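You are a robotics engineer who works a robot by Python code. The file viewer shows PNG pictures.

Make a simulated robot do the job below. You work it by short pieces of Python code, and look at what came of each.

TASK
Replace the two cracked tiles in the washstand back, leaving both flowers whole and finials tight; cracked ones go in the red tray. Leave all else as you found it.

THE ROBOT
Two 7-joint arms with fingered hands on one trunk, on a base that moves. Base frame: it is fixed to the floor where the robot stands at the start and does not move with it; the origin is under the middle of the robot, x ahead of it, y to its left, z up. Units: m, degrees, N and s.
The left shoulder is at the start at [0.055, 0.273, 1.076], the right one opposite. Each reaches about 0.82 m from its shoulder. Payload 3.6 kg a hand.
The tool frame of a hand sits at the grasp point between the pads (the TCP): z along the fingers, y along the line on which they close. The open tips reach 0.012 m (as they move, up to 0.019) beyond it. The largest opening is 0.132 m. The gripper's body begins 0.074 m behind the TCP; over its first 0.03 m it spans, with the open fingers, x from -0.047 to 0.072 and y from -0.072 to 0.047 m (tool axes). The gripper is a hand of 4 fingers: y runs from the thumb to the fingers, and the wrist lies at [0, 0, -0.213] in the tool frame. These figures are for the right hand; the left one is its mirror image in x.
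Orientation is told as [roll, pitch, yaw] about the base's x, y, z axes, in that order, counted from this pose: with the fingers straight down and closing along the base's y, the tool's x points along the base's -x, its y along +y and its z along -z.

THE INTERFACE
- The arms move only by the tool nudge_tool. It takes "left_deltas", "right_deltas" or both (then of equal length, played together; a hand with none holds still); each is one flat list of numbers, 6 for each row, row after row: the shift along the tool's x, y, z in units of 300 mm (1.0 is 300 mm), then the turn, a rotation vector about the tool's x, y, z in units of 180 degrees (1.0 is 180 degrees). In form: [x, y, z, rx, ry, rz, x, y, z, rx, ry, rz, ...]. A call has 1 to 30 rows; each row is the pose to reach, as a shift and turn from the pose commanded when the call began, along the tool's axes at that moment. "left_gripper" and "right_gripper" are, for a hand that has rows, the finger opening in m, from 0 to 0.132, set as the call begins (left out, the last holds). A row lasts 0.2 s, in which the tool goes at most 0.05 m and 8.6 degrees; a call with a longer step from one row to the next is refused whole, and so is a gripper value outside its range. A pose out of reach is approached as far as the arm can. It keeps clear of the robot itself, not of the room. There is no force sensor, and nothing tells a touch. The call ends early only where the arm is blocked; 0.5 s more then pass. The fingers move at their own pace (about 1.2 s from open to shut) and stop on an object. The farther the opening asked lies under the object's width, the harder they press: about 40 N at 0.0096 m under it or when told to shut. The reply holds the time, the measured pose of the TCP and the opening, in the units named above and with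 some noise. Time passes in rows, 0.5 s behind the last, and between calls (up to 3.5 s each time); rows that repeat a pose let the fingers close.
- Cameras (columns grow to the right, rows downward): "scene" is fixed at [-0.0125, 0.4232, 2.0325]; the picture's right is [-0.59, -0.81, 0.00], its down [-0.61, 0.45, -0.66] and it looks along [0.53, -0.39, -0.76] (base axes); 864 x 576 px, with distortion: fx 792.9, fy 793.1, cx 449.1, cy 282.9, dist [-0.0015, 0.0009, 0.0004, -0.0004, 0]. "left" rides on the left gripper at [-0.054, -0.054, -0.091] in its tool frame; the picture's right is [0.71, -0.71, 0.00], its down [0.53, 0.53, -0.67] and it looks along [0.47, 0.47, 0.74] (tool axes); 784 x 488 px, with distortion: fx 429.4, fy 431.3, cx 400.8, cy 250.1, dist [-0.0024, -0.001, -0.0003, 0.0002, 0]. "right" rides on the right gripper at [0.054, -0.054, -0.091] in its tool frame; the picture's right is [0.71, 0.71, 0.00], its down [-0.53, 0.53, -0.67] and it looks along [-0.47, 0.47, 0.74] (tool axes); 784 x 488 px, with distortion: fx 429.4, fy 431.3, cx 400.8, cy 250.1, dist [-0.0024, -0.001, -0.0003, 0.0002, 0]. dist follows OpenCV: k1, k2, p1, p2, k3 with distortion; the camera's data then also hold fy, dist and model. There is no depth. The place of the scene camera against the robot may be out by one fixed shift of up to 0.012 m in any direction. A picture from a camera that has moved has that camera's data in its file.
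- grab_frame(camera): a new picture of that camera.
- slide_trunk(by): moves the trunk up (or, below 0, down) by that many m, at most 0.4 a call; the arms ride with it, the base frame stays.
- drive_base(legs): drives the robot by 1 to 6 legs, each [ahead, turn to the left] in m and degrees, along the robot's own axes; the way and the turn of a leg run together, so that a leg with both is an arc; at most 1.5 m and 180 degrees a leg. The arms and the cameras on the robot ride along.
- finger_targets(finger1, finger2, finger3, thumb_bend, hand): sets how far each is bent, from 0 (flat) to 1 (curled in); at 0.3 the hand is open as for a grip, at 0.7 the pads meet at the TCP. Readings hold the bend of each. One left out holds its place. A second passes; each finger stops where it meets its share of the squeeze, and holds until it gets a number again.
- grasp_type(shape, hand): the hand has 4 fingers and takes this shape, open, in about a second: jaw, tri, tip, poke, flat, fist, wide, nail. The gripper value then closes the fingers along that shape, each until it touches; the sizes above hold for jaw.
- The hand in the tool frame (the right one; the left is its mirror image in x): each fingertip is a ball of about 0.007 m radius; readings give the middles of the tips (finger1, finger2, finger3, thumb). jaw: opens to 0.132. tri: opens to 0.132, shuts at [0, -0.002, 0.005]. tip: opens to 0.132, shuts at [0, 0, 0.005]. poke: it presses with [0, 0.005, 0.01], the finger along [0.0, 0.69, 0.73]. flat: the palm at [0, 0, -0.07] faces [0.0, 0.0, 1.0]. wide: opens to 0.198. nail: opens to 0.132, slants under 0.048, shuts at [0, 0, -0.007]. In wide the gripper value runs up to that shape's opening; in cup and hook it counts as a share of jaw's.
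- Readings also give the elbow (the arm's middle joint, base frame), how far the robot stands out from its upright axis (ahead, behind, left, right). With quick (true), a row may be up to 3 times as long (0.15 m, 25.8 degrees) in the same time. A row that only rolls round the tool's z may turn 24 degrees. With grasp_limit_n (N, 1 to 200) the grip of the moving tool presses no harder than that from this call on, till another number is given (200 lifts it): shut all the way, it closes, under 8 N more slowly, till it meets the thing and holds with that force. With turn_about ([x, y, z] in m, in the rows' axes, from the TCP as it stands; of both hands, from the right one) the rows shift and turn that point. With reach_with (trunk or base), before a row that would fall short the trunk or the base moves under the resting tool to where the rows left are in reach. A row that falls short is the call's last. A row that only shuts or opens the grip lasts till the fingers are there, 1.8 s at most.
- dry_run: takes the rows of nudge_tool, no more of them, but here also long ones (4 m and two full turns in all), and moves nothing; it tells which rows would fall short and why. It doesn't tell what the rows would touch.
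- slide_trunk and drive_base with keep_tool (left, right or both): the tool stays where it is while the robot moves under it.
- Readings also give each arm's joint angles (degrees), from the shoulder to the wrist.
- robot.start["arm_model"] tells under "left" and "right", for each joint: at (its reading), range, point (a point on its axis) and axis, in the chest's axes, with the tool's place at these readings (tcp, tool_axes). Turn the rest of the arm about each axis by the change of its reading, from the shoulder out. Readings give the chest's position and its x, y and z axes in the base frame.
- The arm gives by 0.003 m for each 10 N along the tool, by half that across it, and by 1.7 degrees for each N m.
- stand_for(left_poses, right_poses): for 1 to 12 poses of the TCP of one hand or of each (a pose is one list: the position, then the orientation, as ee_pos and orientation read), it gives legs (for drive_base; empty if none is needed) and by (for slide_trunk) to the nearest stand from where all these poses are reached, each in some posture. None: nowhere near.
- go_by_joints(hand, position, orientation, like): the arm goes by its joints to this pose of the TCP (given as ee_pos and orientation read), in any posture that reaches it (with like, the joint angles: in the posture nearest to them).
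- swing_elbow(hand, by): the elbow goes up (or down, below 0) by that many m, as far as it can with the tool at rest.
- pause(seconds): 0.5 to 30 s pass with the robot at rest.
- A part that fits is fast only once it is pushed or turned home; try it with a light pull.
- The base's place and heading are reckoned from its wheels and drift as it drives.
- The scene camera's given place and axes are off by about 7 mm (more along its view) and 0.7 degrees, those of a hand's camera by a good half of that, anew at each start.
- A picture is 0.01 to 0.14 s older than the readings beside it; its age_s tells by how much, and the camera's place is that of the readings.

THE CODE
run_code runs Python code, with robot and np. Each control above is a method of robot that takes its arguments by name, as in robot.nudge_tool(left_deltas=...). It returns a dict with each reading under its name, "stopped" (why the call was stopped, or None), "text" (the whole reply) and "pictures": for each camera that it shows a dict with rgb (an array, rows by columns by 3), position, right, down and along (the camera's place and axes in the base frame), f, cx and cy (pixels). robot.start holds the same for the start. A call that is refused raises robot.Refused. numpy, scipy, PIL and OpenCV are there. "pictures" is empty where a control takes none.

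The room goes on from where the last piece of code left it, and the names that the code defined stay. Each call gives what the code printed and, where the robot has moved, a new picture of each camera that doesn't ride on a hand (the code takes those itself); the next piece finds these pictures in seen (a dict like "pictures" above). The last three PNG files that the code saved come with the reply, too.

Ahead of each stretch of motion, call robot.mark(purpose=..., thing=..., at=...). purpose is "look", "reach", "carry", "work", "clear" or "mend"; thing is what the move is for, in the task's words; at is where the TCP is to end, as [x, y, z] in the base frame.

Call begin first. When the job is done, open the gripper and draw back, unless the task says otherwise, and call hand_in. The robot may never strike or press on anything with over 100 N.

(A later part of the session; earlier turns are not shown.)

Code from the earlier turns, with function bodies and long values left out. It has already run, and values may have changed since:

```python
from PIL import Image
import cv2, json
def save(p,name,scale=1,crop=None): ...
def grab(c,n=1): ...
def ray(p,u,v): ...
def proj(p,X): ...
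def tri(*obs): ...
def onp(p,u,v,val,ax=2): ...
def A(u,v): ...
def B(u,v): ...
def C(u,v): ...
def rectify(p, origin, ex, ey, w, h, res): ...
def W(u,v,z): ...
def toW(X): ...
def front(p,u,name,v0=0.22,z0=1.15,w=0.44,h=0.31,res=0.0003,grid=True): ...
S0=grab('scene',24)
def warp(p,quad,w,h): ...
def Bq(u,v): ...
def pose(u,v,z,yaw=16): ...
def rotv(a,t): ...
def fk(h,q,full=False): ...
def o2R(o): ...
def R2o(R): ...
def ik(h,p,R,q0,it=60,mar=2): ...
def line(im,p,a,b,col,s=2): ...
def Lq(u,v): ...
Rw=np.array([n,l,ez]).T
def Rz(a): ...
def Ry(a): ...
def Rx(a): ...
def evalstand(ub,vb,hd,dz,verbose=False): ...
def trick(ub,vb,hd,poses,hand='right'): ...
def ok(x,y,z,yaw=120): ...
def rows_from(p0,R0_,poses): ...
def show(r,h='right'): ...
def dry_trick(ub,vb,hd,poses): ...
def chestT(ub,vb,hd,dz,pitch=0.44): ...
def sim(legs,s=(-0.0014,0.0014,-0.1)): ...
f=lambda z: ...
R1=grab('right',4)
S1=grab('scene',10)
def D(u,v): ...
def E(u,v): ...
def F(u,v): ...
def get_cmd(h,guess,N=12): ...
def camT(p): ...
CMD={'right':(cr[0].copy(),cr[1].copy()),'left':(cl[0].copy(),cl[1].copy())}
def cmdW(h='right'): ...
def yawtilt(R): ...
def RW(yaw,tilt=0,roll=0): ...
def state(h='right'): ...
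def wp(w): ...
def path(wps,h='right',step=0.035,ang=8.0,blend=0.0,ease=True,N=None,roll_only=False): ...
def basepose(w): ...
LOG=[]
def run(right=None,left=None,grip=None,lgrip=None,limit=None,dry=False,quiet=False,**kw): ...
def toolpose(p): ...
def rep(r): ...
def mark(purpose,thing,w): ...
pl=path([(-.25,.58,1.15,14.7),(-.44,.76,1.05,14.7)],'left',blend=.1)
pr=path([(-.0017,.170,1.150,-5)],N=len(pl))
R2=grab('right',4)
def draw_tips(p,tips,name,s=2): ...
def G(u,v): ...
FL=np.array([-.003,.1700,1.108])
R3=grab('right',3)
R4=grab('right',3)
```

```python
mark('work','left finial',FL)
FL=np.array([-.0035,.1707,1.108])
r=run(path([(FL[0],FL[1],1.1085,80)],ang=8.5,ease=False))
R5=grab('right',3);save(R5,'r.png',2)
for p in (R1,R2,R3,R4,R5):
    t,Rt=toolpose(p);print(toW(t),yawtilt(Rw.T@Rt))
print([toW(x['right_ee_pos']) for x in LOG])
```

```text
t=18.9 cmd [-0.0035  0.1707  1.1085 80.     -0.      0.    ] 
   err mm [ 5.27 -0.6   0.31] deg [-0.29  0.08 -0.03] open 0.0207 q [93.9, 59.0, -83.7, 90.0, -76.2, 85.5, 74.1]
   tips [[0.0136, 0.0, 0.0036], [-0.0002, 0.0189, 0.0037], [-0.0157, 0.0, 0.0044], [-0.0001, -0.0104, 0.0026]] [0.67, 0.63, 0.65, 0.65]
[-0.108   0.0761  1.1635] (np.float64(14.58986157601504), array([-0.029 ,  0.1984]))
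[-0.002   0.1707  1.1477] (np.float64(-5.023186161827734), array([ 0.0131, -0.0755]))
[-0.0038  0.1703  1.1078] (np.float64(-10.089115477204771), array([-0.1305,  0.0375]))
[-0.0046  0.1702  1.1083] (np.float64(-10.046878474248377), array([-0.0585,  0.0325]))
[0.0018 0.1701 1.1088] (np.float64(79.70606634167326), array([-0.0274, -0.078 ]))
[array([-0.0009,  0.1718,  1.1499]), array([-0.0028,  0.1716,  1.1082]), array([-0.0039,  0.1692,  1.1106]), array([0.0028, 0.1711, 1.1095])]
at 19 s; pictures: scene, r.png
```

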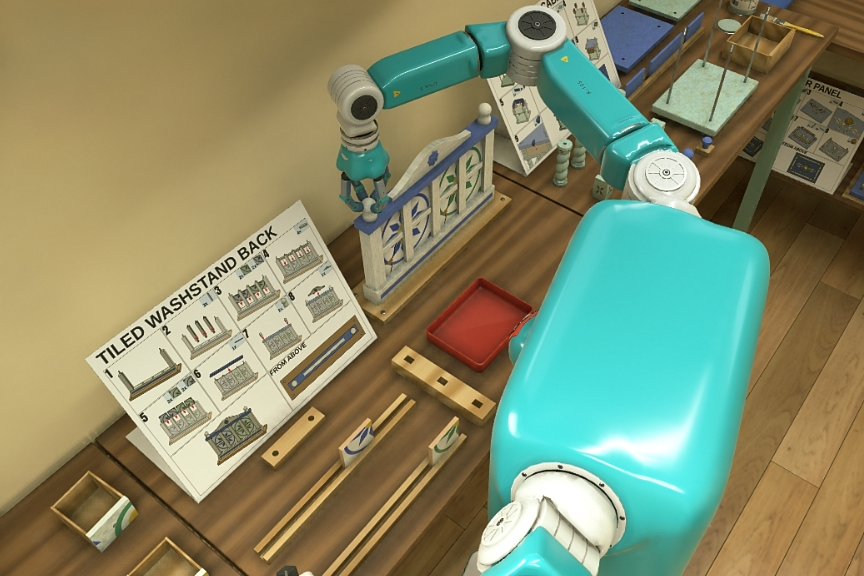

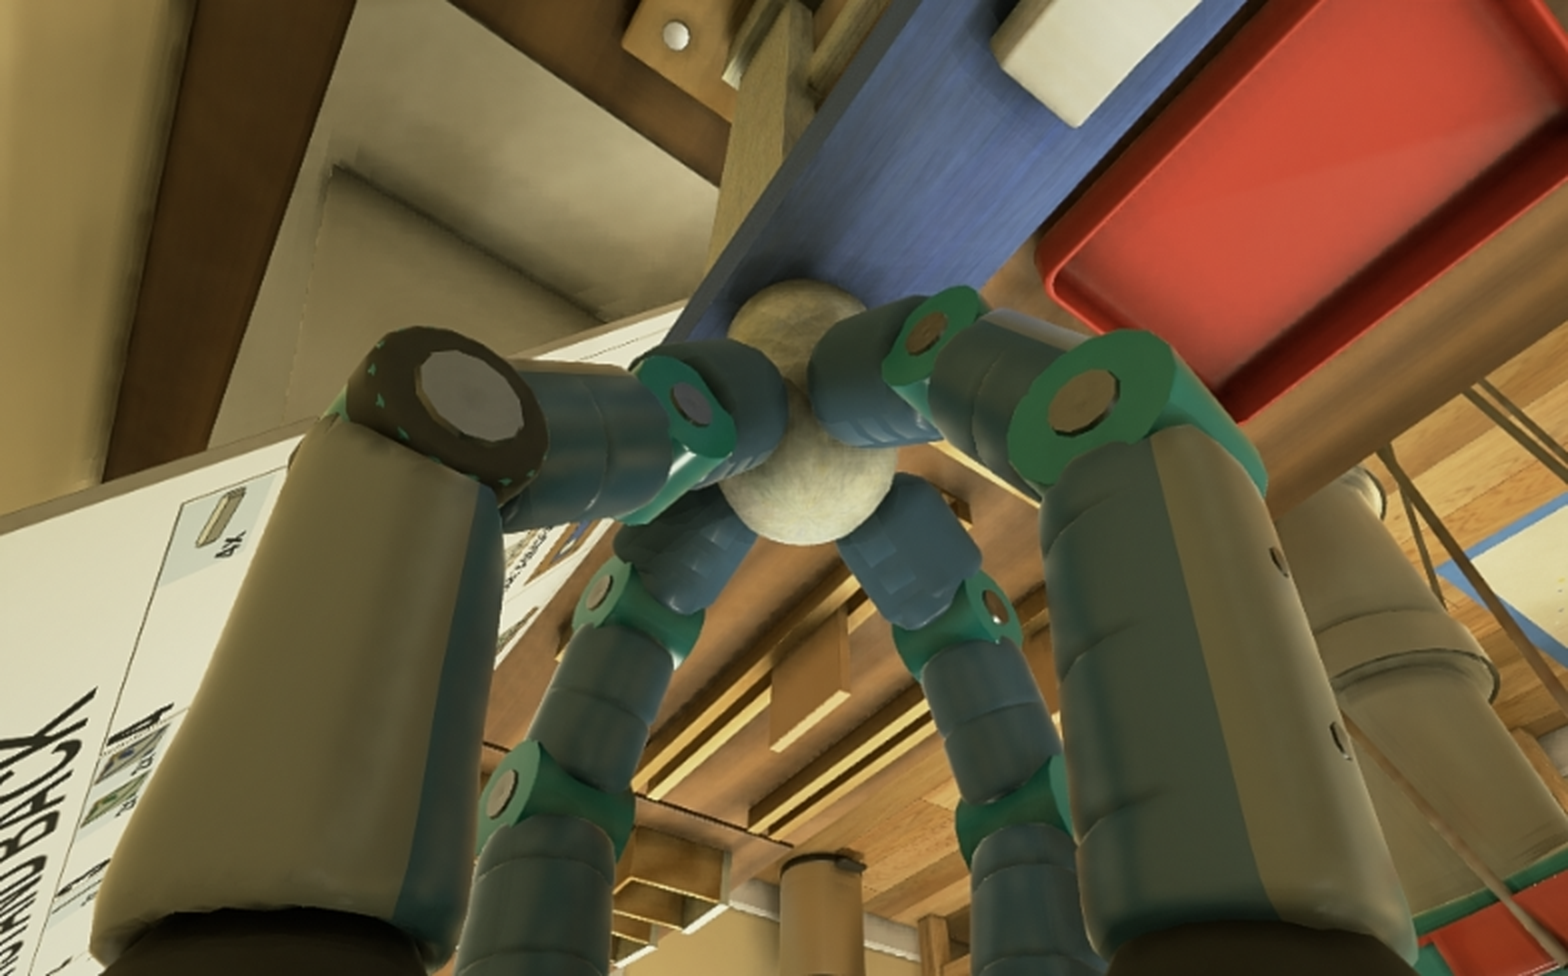

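```python
def screw(c,b,y0,y1,z0,z1,da=20):
    N=int(np.ceil(abs(y1-y0)/da));out=[]
    for t in np.arange(1,N+1)/N:
        y=y0+(y1-y0)*t; o=RW(y)@np.array([b[0],b[1],0])
        out.append(np.array([c[0]-o[0],c[1]-o[1],z0+(z1-z0)*t,y,0,0]))
    return out
FLc=np.array([-.0019,.1735]);b=(-.0018,.0039)
rows=screw(FLc,b,80,80.01,1.1088,1.1088)+screw(FLc,b,80,315,1.1088,1.1102,da=20)
try: run(rows,dry=True)
except Exception as e: print(e)
try:
    r=run(rows,limit=25)
except robot.Refused as e:
    print('refused',e)
    rows=screw(FLc,b,80,80.01,1.1088,1.1088)+screw(FLc,b,80,315,1.1088,1.1102,da=8.4)
    r=run(rows,limit=25)
R6=grab('right',3);save(R6,'r.png',2)
```

```text
13 right hand would fall short: row 11, 12, 13 (row 11: joint 3, 7 at its end (1 is at the shoulder); short by 0.002 m and 40.0 degrees; another posture of the arm reaches the last pose; with reach_with the robot looks for a place from which the rows are in reach)
right fingertips at the last pose, as now bent (base frame): [[0.844, -0.041, 1.106], [0.865, -0.031, 1.106], [0.869, -0.055, 1.105], [0.851, -0.056, 1.108]]
t=22.0 cmd [ -0.0059   0.172    1.1102 315.      -0.       0.    ] 
   err mm [ 1.29 -1.06 -0.97] deg [-0.54 -0.12 -0.16] open 0.0197 q [86.2, 57.9, -71.6, 91.2, -82.0, 92.6, -158.3]
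   tips [[0.0136, 0.0, 0.0036], [-0.0002, 0.0189, 0.0037], [-0.0157, 0.0, 0.0044], [-0.0005, -0.0105, 0.0033]] [0.67, 0.63, 0.65, 0.66]
at 22 s; pictures: scene, r.png
```

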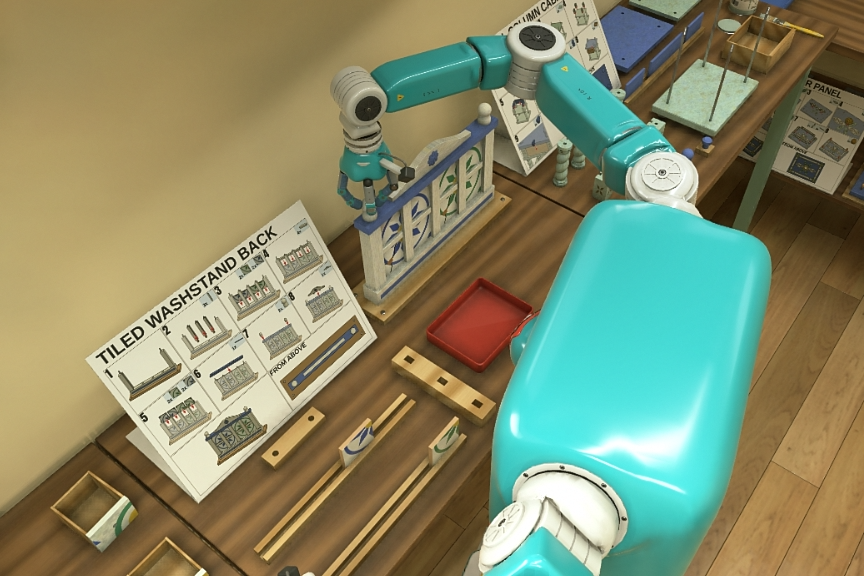

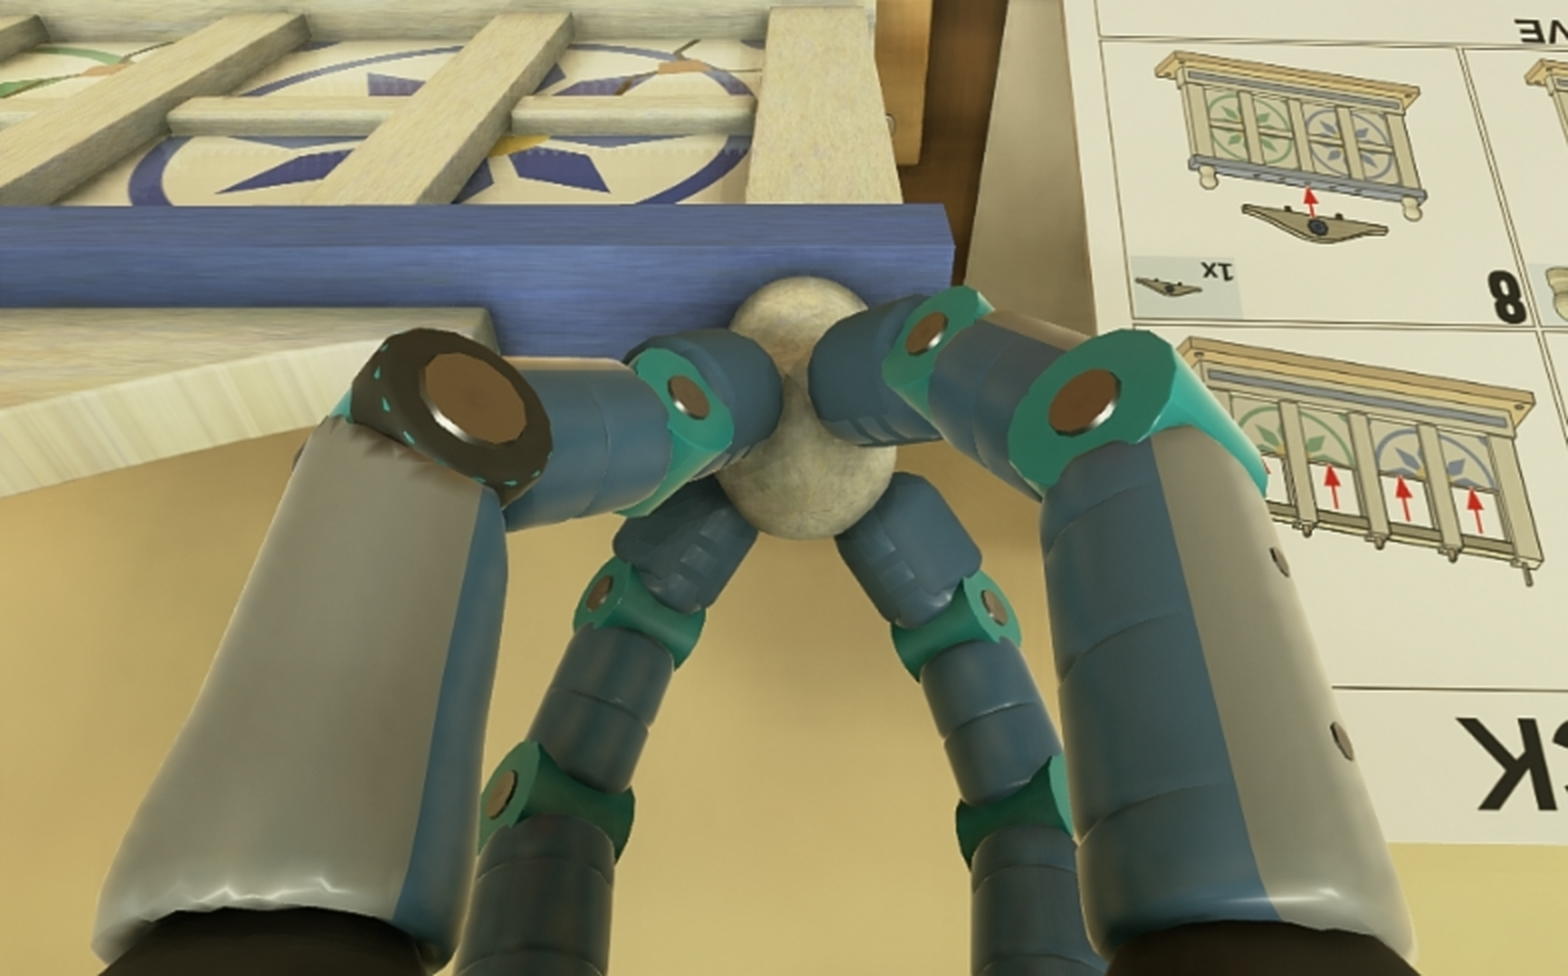

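```python
def enh(p,box,s=8):
    g=np.asarray(p['rgb'],float)[box[1]:box[3],box[0]:box[2]].mean(2)
    g=g/cv2.GaussianBlur(g,(0,0),3); g=np.clip((g-1)*1500+128,0,255).astype('uint8')
    return cv2.resize(g,None,fx=s,fy=s,interpolation=cv2.INTER_CUBIC)
R6=grab('right',10)
box=(350,130,455,280)
Image.fromarray(np.hstack([enh(p,box,4) for p in (R3,R4,R5,R6)])).save('a.png')
S2=grab('scene',10)
Image.fromarray(np.hstack([cv2.resize(p['rgb'][185:240,345:400],None,fx=12,fy=12,interpolation=cv2.INTER_CUBIC) for p in (S0,S2)])).save('b.png')
save(R6,'c.png',6,(550,0,784,200))
```

```text
at 22 s; pictures: a.png, b.png, c.png
```

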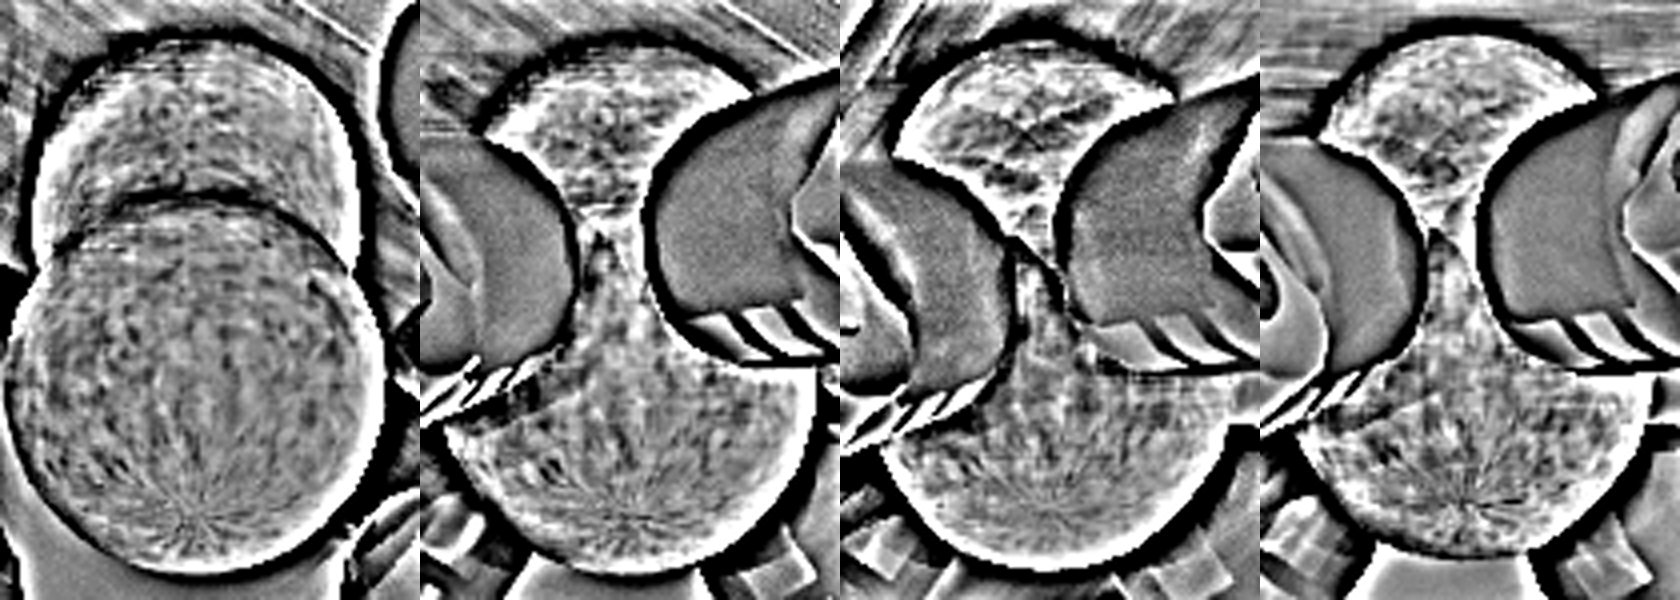

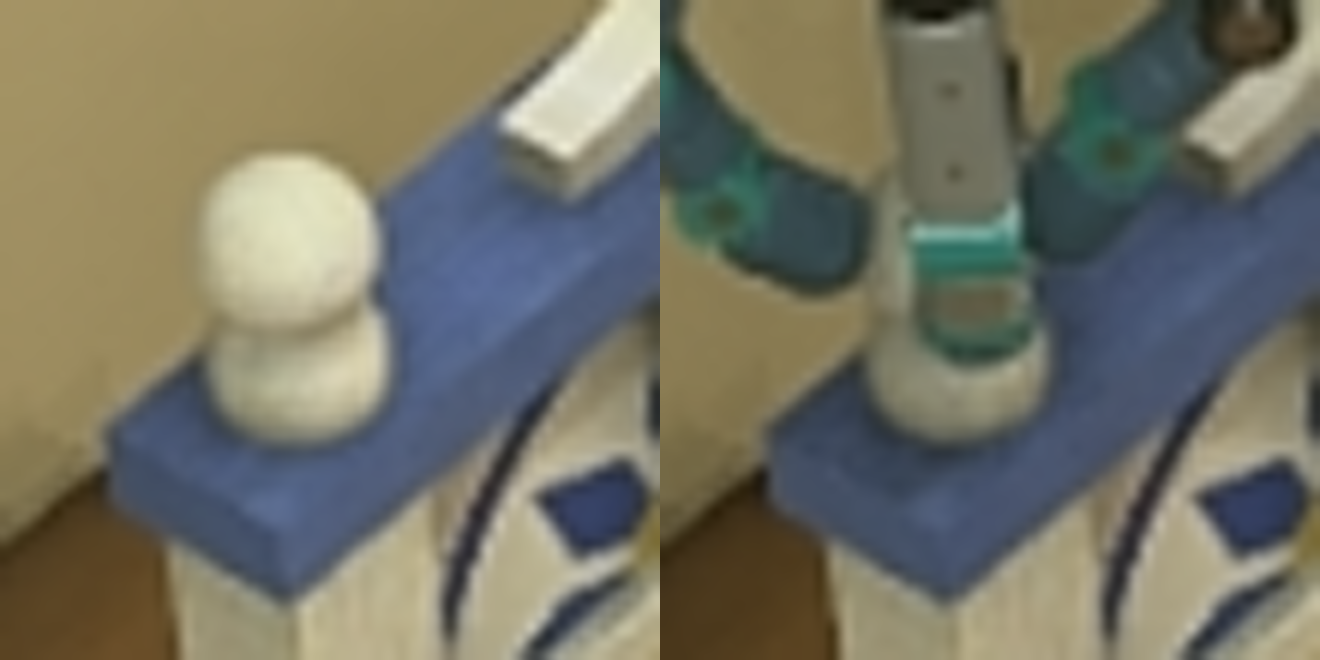

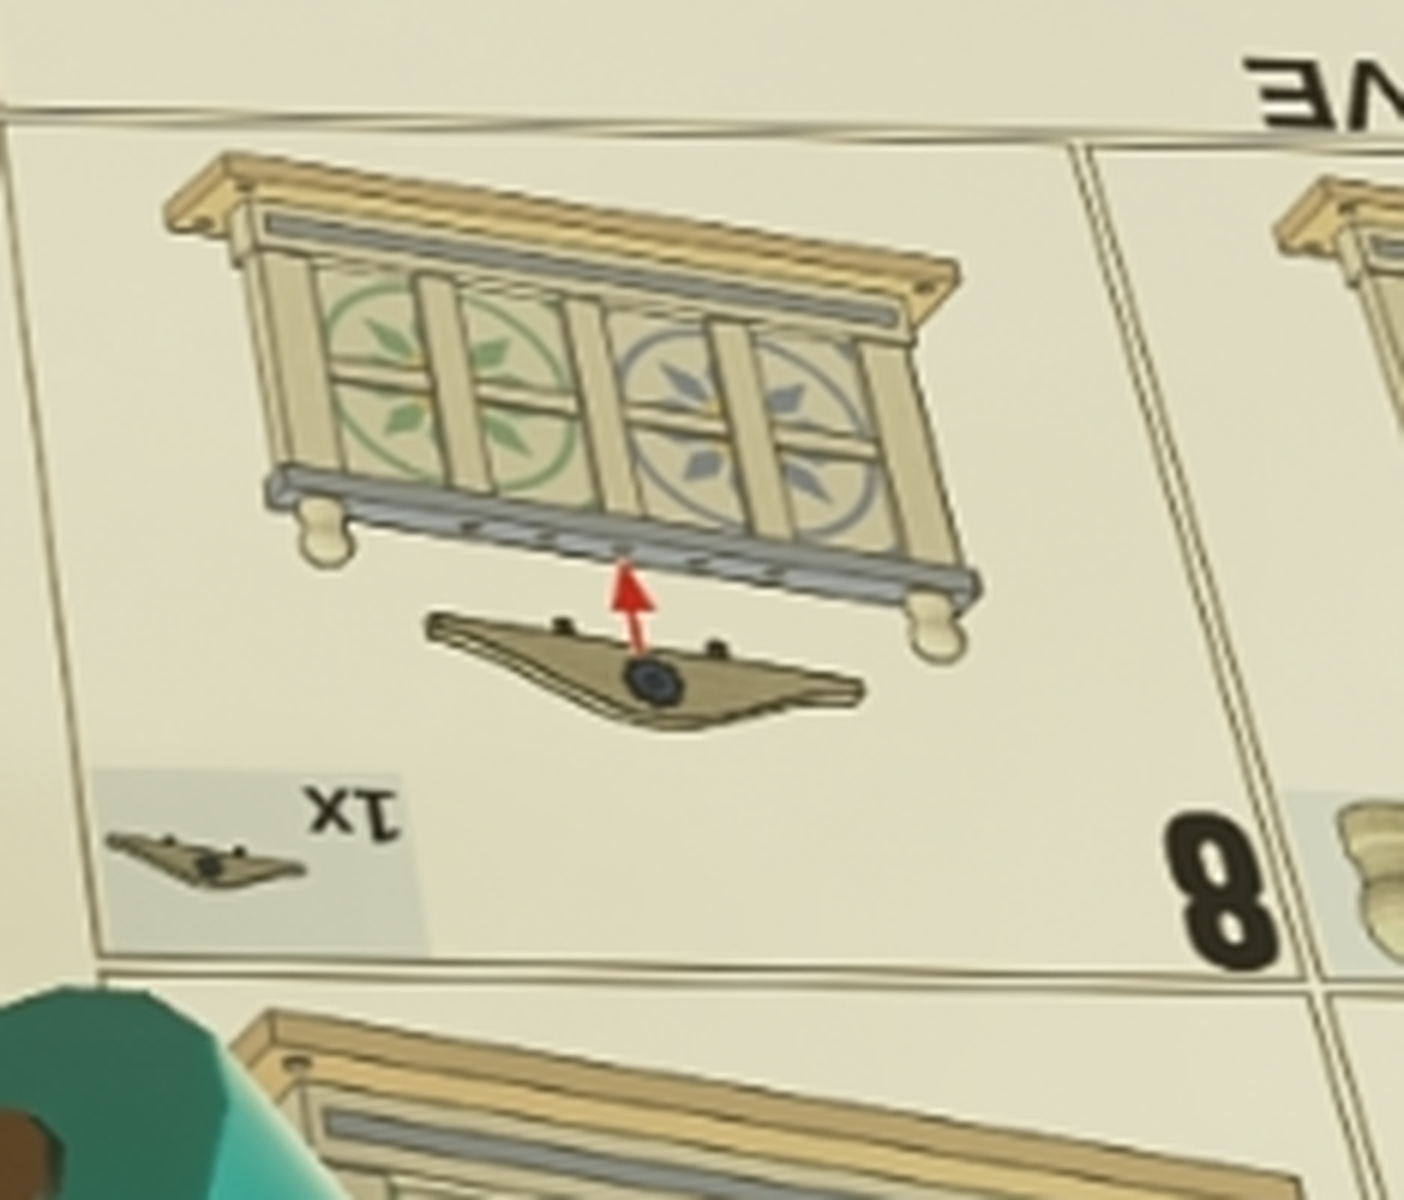

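```python
FLc=np.array([-.0010,.1727])
def tipc(r):
    T_=np.array(r['right_fingertips']); return np.array([(T_[0,0]+T_[2,0])/2,(T_[1,1]+T_[3,1])/2])
def rewind(c,y1,z1,op=0.045):
    s=state(); rows=[s,s]
    N=int(np.ceil(abs(y1-s[3])/22))
    tg=np.array([c[0],c[1],z1,y1,0,0])
    rows+=[s+(tg-s)*t for t in np.arange(1,N+1)/N]
    return run(rows,grip=op,quiet=True)
r=rewind(FLc,-8,1.1065); rep(r)
R7=grab('right',3)
r=run([state()],grip=0,limit=25); b=tipc(r); print('b',b)
R8=grab('right',3);save(R7,'a.png',2);save(R8,'r.png',2)
```

```text
t=26.8 cmd [-0.001   0.1727  1.1065 -8.     -0.      0.    ] 
   err mm [-1.47  0.45 -1.68] deg [-0.02 -0.07  0.12] open 0.0457 q [98.2, 59.0, -90.7, 90.6, -72.9, 81.3, 161.3]
   tips [[0.0293, 0.0007, 0.0054], [0.0001, 0.0287, 0.0057], [-0.0295, -0.0001, 0.0047], [0.0003, -0.0301, 0.0051]] [0.56, 0.56, 0.56, 0.56]
t=29.2 cmd [-0.001   0.1727  1.1065 -8.     -0.      0.    ] 
   err mm [-1.16  0.17 -2.1 ] deg [ 0.05 -0.07  0.22] open 0.024 q [98.0, 59.0, -90.7, 90.7, -72.9, 81.1, 161.3]
   tips [[0.0169, 0.0004, 0.0029], [-0.0004, 0.0158, 0.0048], [-0.017, -0.0002, 0.0044], [-0.0001, -0.0172, 0.0046]] [0.64, 0.64, 0.65, 0.62]
b [-0.0001 -0.0007]
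at 29 s; pictures: scene, a.png, r.png
```

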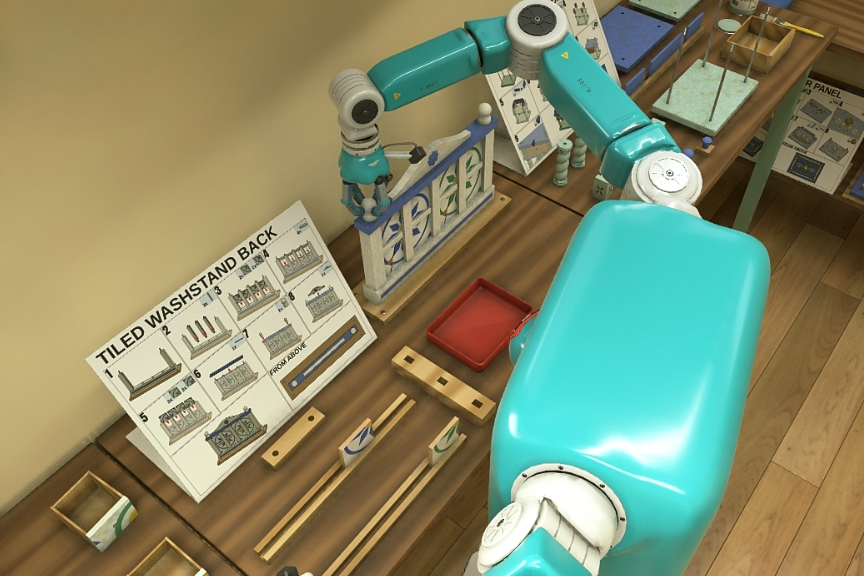

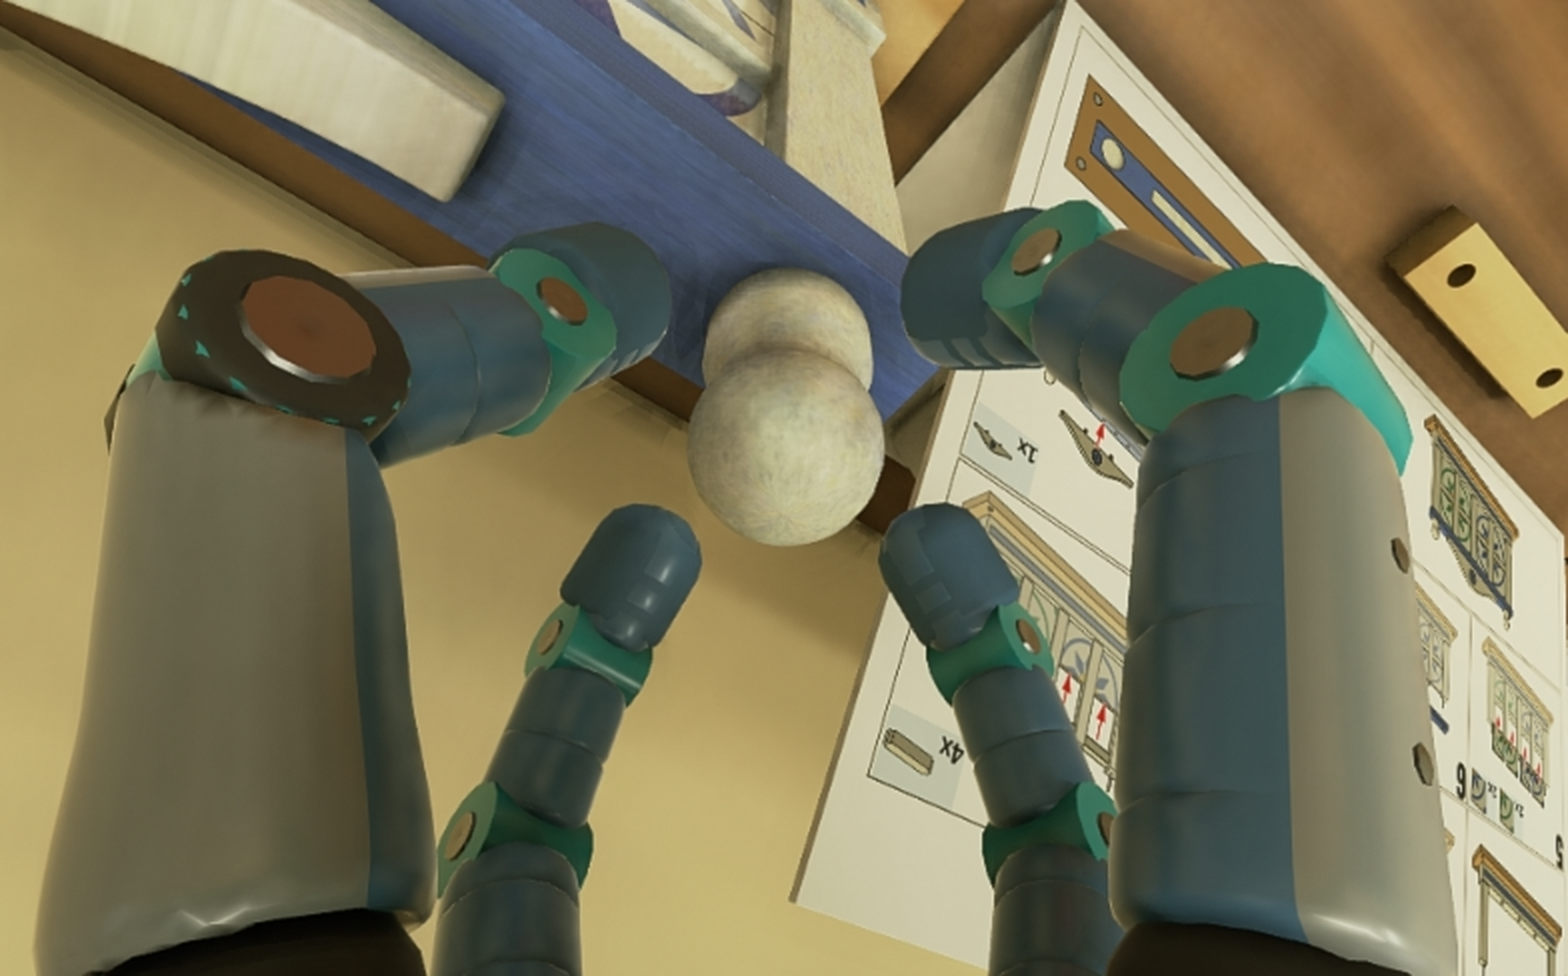

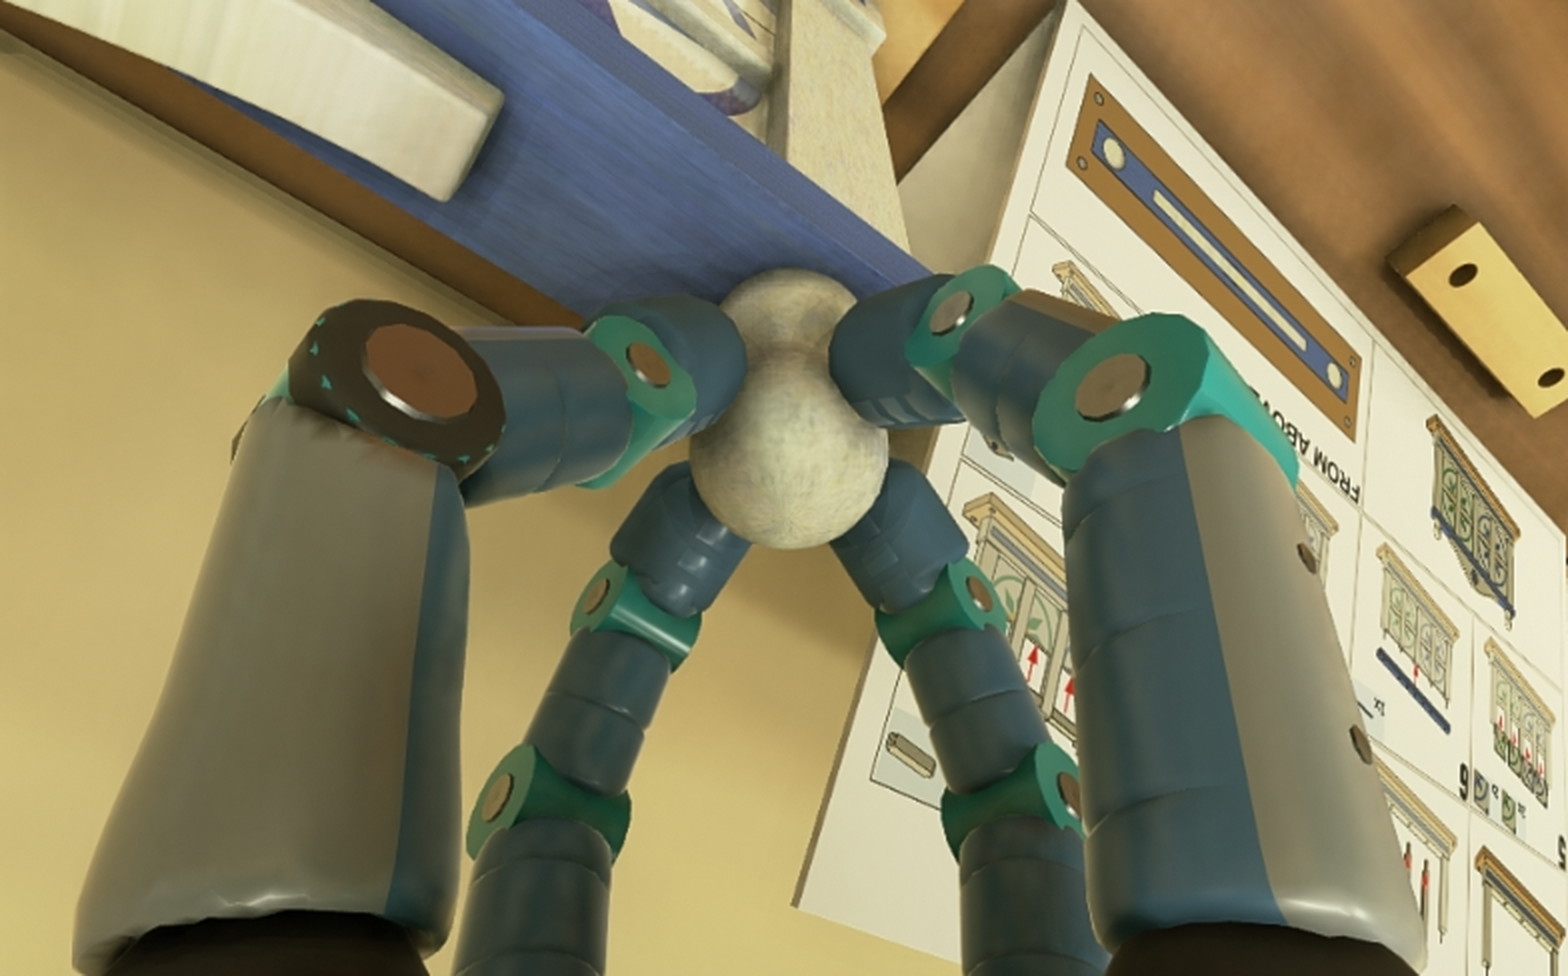

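```python
r=run(screw(FLc,(0,-.0003),-8,315,1.1065,1.1105,da=21))
R9=grab('right',6);save(R9,'r.png',2)
```

```text
t=32.9 cmd [ -0.0008   0.1729   1.1105 315.      -0.       0.    ] 
   err mm [-1.05 -0.51 -5.21] deg [ 0.1  -0.23  0.1 ] open 0.024 q [85.2, 57.3, -71.0, 90.3, -82.7, 92.4, -159.5]
   tips [[0.0169, 0.0004, 0.0029], [-0.0004, 0.0158, 0.0048], [-0.0158, 0.0001, 0.0036], [-0.0001, -0.0172, 0.0046]] [0.64, 0.65, 0.65, 0.62]
at 33 s; pictures: scene, r.png
```

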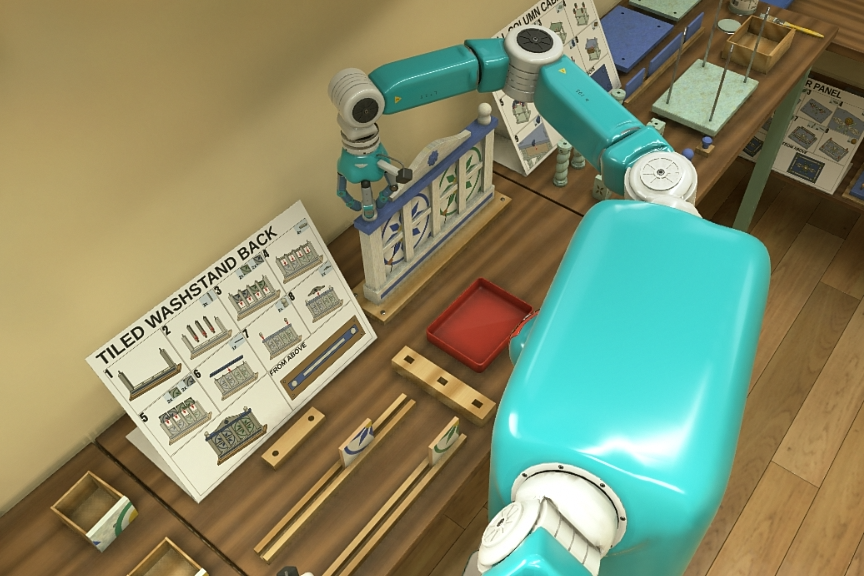

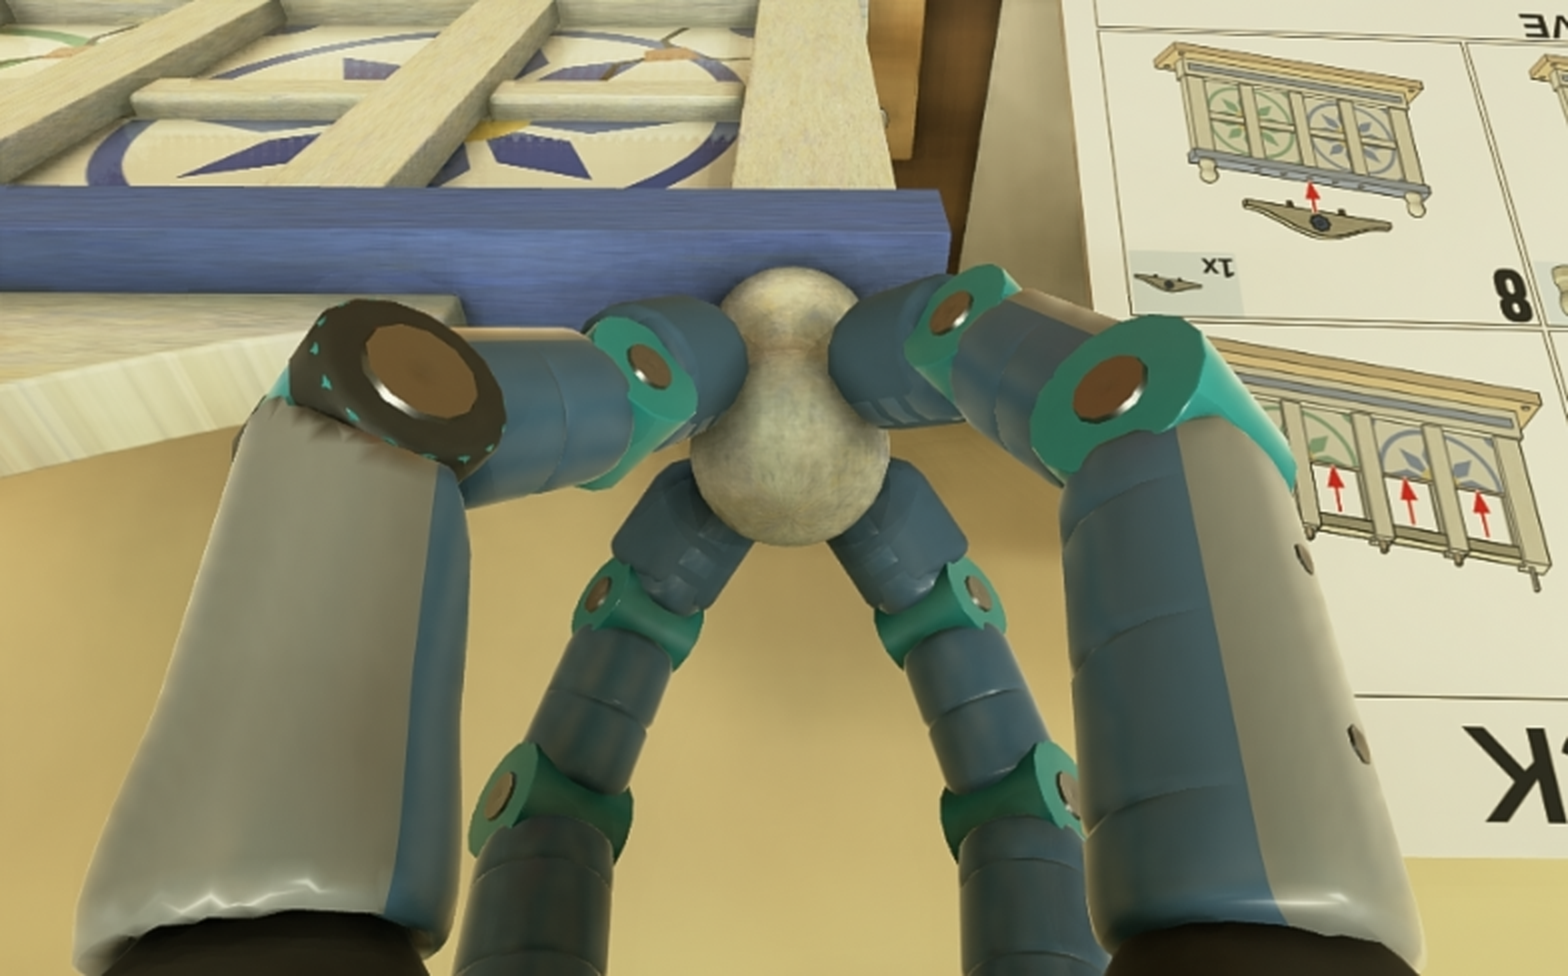

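```python
def meas():
    p=robot.grab_frame(camera='right')['pictures']['right'];t,Rt=toolpose(p);return toW(t)
def unscrew_stroke(c,z,y0=-8,y1=315,pull=0.004,limit=20):
    rewind(c,y0,z)
    r=run([state()],grip=0,limit=limit,quiet=True); b=tipc(r); m0=meas()
    r=run(screw(c,(0,0),y0,y1,z,z+pull,da=21),quiet=True); m1=meas()
    print('t',r['time_s'],'b',b*1000,'m0',m0,'rise mm',round((m1[2]-m0[2])*1000,2),'lat',(m1[:2]-c)*1000,r['right_opening'],r['right_joint angles'],r['stopped'])
    return m1[2]-m0[2],r
zz=1.1075; nL=2
for k in range(3):
    d,r=unscrew_stroke(FLc,zz); nL+=1
    if d>0.0026 or r['stopped']: break
    zz+=0.001
R10=grab('right',6);save(R10,'r.png',2);print(nL,zz)
```

```text
t 43.4 b [-0.65  2.  ] m0 [-0.0025  0.171   1.1058] rise mm 1.9 lat [-2.9897 -0.0463] 0.0204 [85.8, 57.2, -71.2, 90.0, -82.2, 93.0, -159.7] None
t 53.2 b [-0.55  1.1 ] m0 [-0.0022  0.172   1.106 ] rise mm 1.85 lat [-0.3177 -1.652 ] 0.0204 [86.1, 57.2, -71.2, 89.9, -82.1, 93.2, -159.8] None
t 63.3 b [1.15 0.1 ] m0 [-0.0005  0.1722  1.1071] rise mm 4.76 lat [-1.004  0.202] 0.0222 [85.9, 57.2, -70.9, 89.8, -82.2, 93.1, -159.7] None
5 1.1094999999999997
at 63 s; pictures: scene, r.png
```

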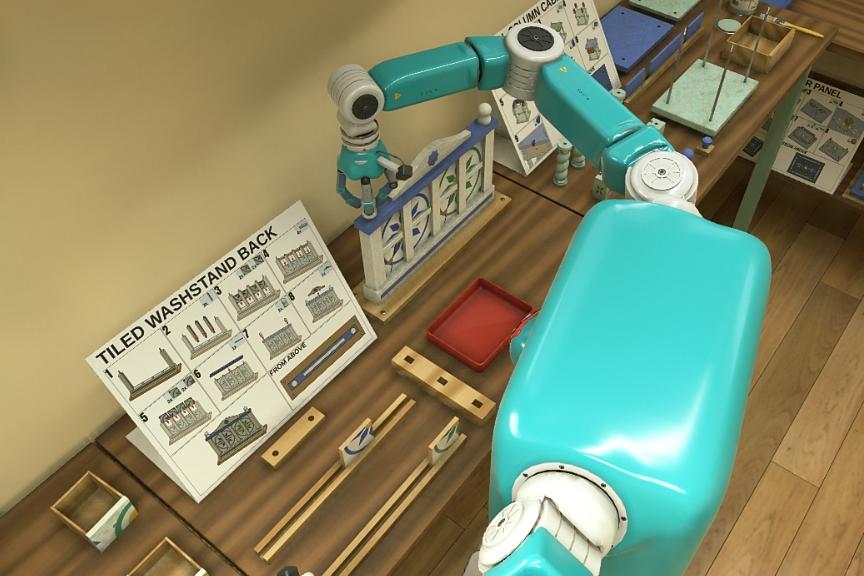

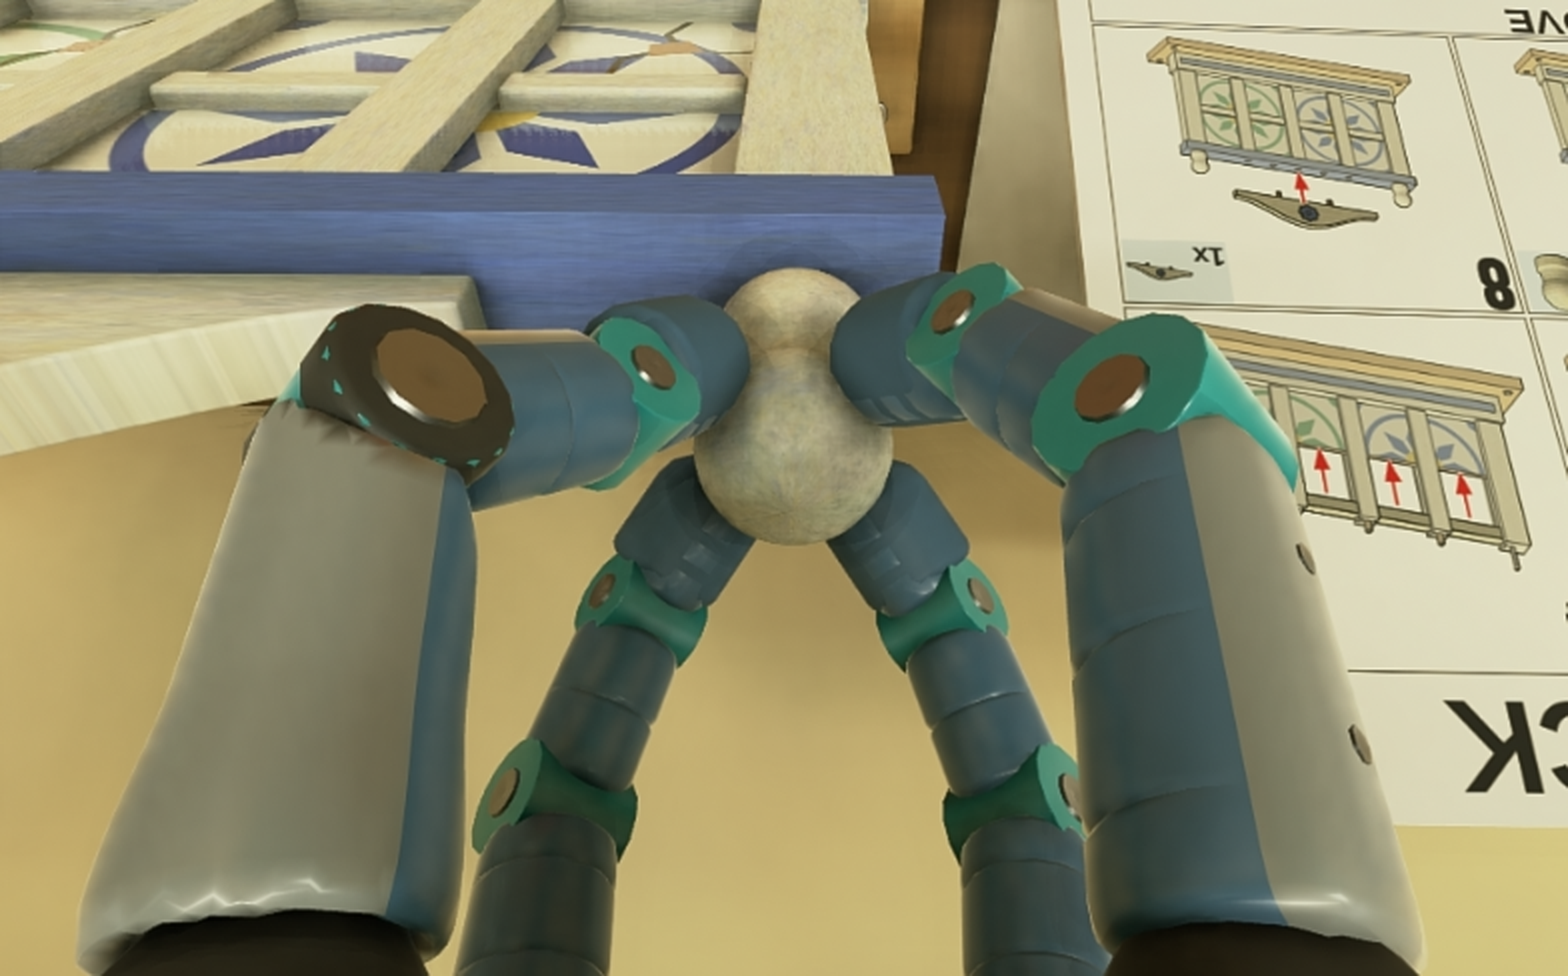

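```python
PL=np.array([-.19,-.035])
mark('carry','left finial',(*PL,0.885))
s=state()
r=run(path([(s[0],s[1],1.150,s[3])],step=0.012))
R11=grab('right',6);save(R11,'r.png',2)
```

```text
t=64.8 cmd [ -0.001    0.1727   1.15   315.      -0.       0.    ] 
   err mm [-2.09 -0.09 -1.  ] deg [-0.11 -0.22 -0.02] open 0.0221 q [89.2, 57.5, -69.4, 88.3, -79.9, 96.9, -159.8]
   tips [[0.0169, -0.0001, 0.0048], [-0.0001, 0.0159, 0.0041], [-0.0157, 0.0, 0.0048], [0.0006, -0.017, 0.0034]] [0.64, 0.65, 0.65, 0.63]
at 65 s; pictures: scene, r.png
```

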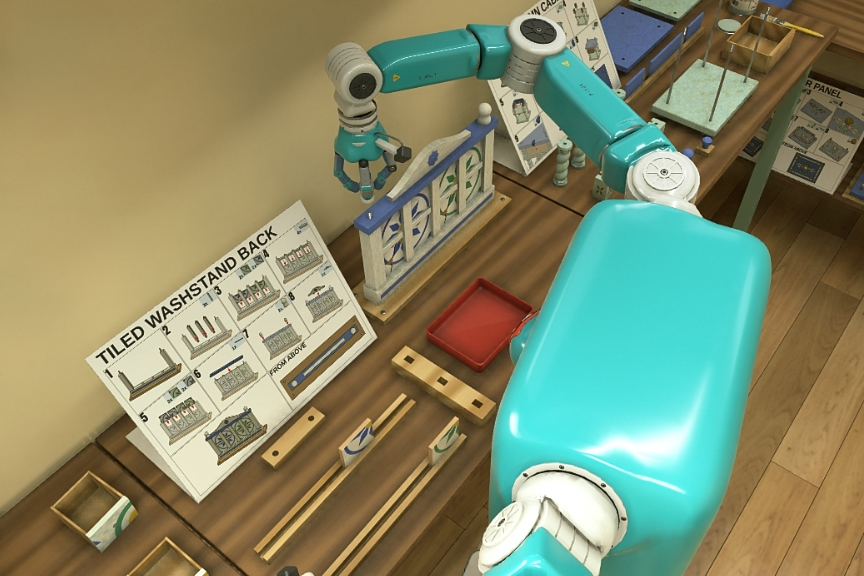

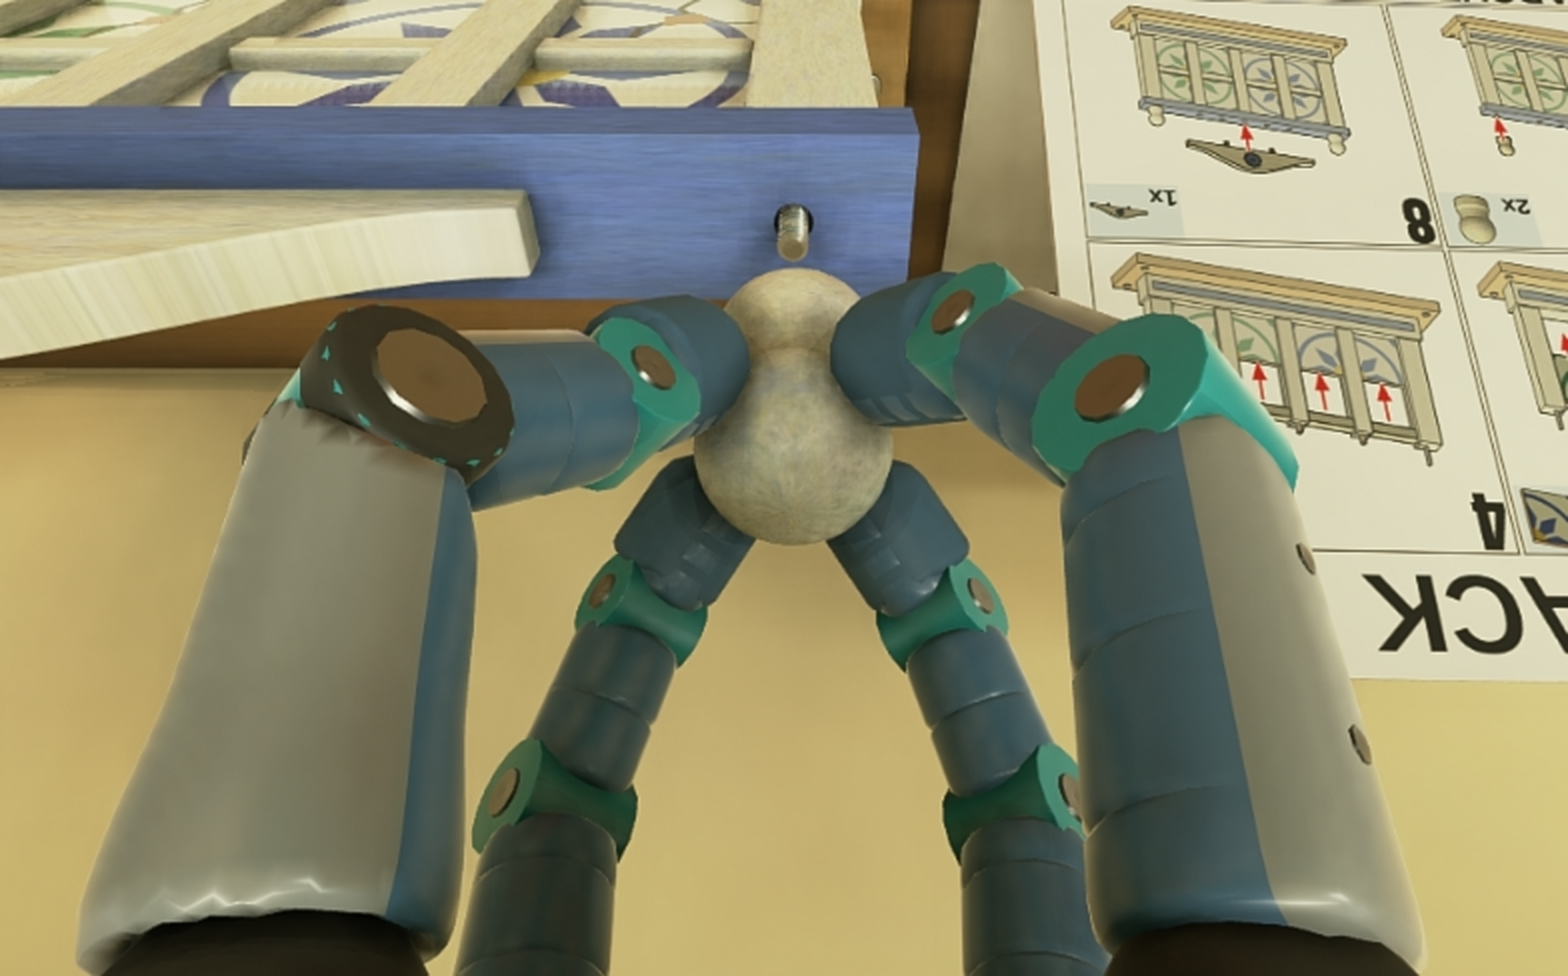

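```python
def F_(u,v): return (S1,330+u/5-.5,260+v/5-.5)
print('tray',[toW(onp(*F_(*x),0.879)) for x in [(750,90),(1012,240),(750,530),(483,355)]])
pr=path([(-.17,.05,1.12,225),(*PL,0.905,135)],blend=.1,ang=14)
r=run(pr,dry=True)
if 'every row' in r['text']:
    try: r=run(pr)
    except robot.Refused as e:
        print(e); pr=path([(-.17,.05,1.12,225),(*PL,0.905,135)],blend=.1,ang=8.4); r=run(pr)
R12=grab('right',6);save(R12,'r.png',2)
```

```text
tray [array([-0.1367,  0.0248,  0.879 ]), array([-0.2588,  0.0254,  0.879 ]), array([-0.2589,  0.192 ,  0.879 ]), array([-0.1355,  0.1888,  0.879 ])]
15 every row is in reach
row 2 steps farther than a row can; nothing moved
t=69.9 cmd [ -0.19   -0.035   0.905 135.     -0.      0.   ] 
   err mm [ 0.15 -0.67 -2.36] deg [-0.04  0.19 -0.22] open 0.0221 q [52.6, 94.4, -87.6, 133.5, -111.3, 56.9, 26.8]
   tips [[0.0169, -0.0001, 0.0048], [0.0, 0.0157, 0.0037], [-0.015, -0.0004, 0.0053], [-0.0002, -0.0171, 0.004]] [0.64, 0.65, 0.65, 0.63]
at 70 s; pictures: scene, r.png
```

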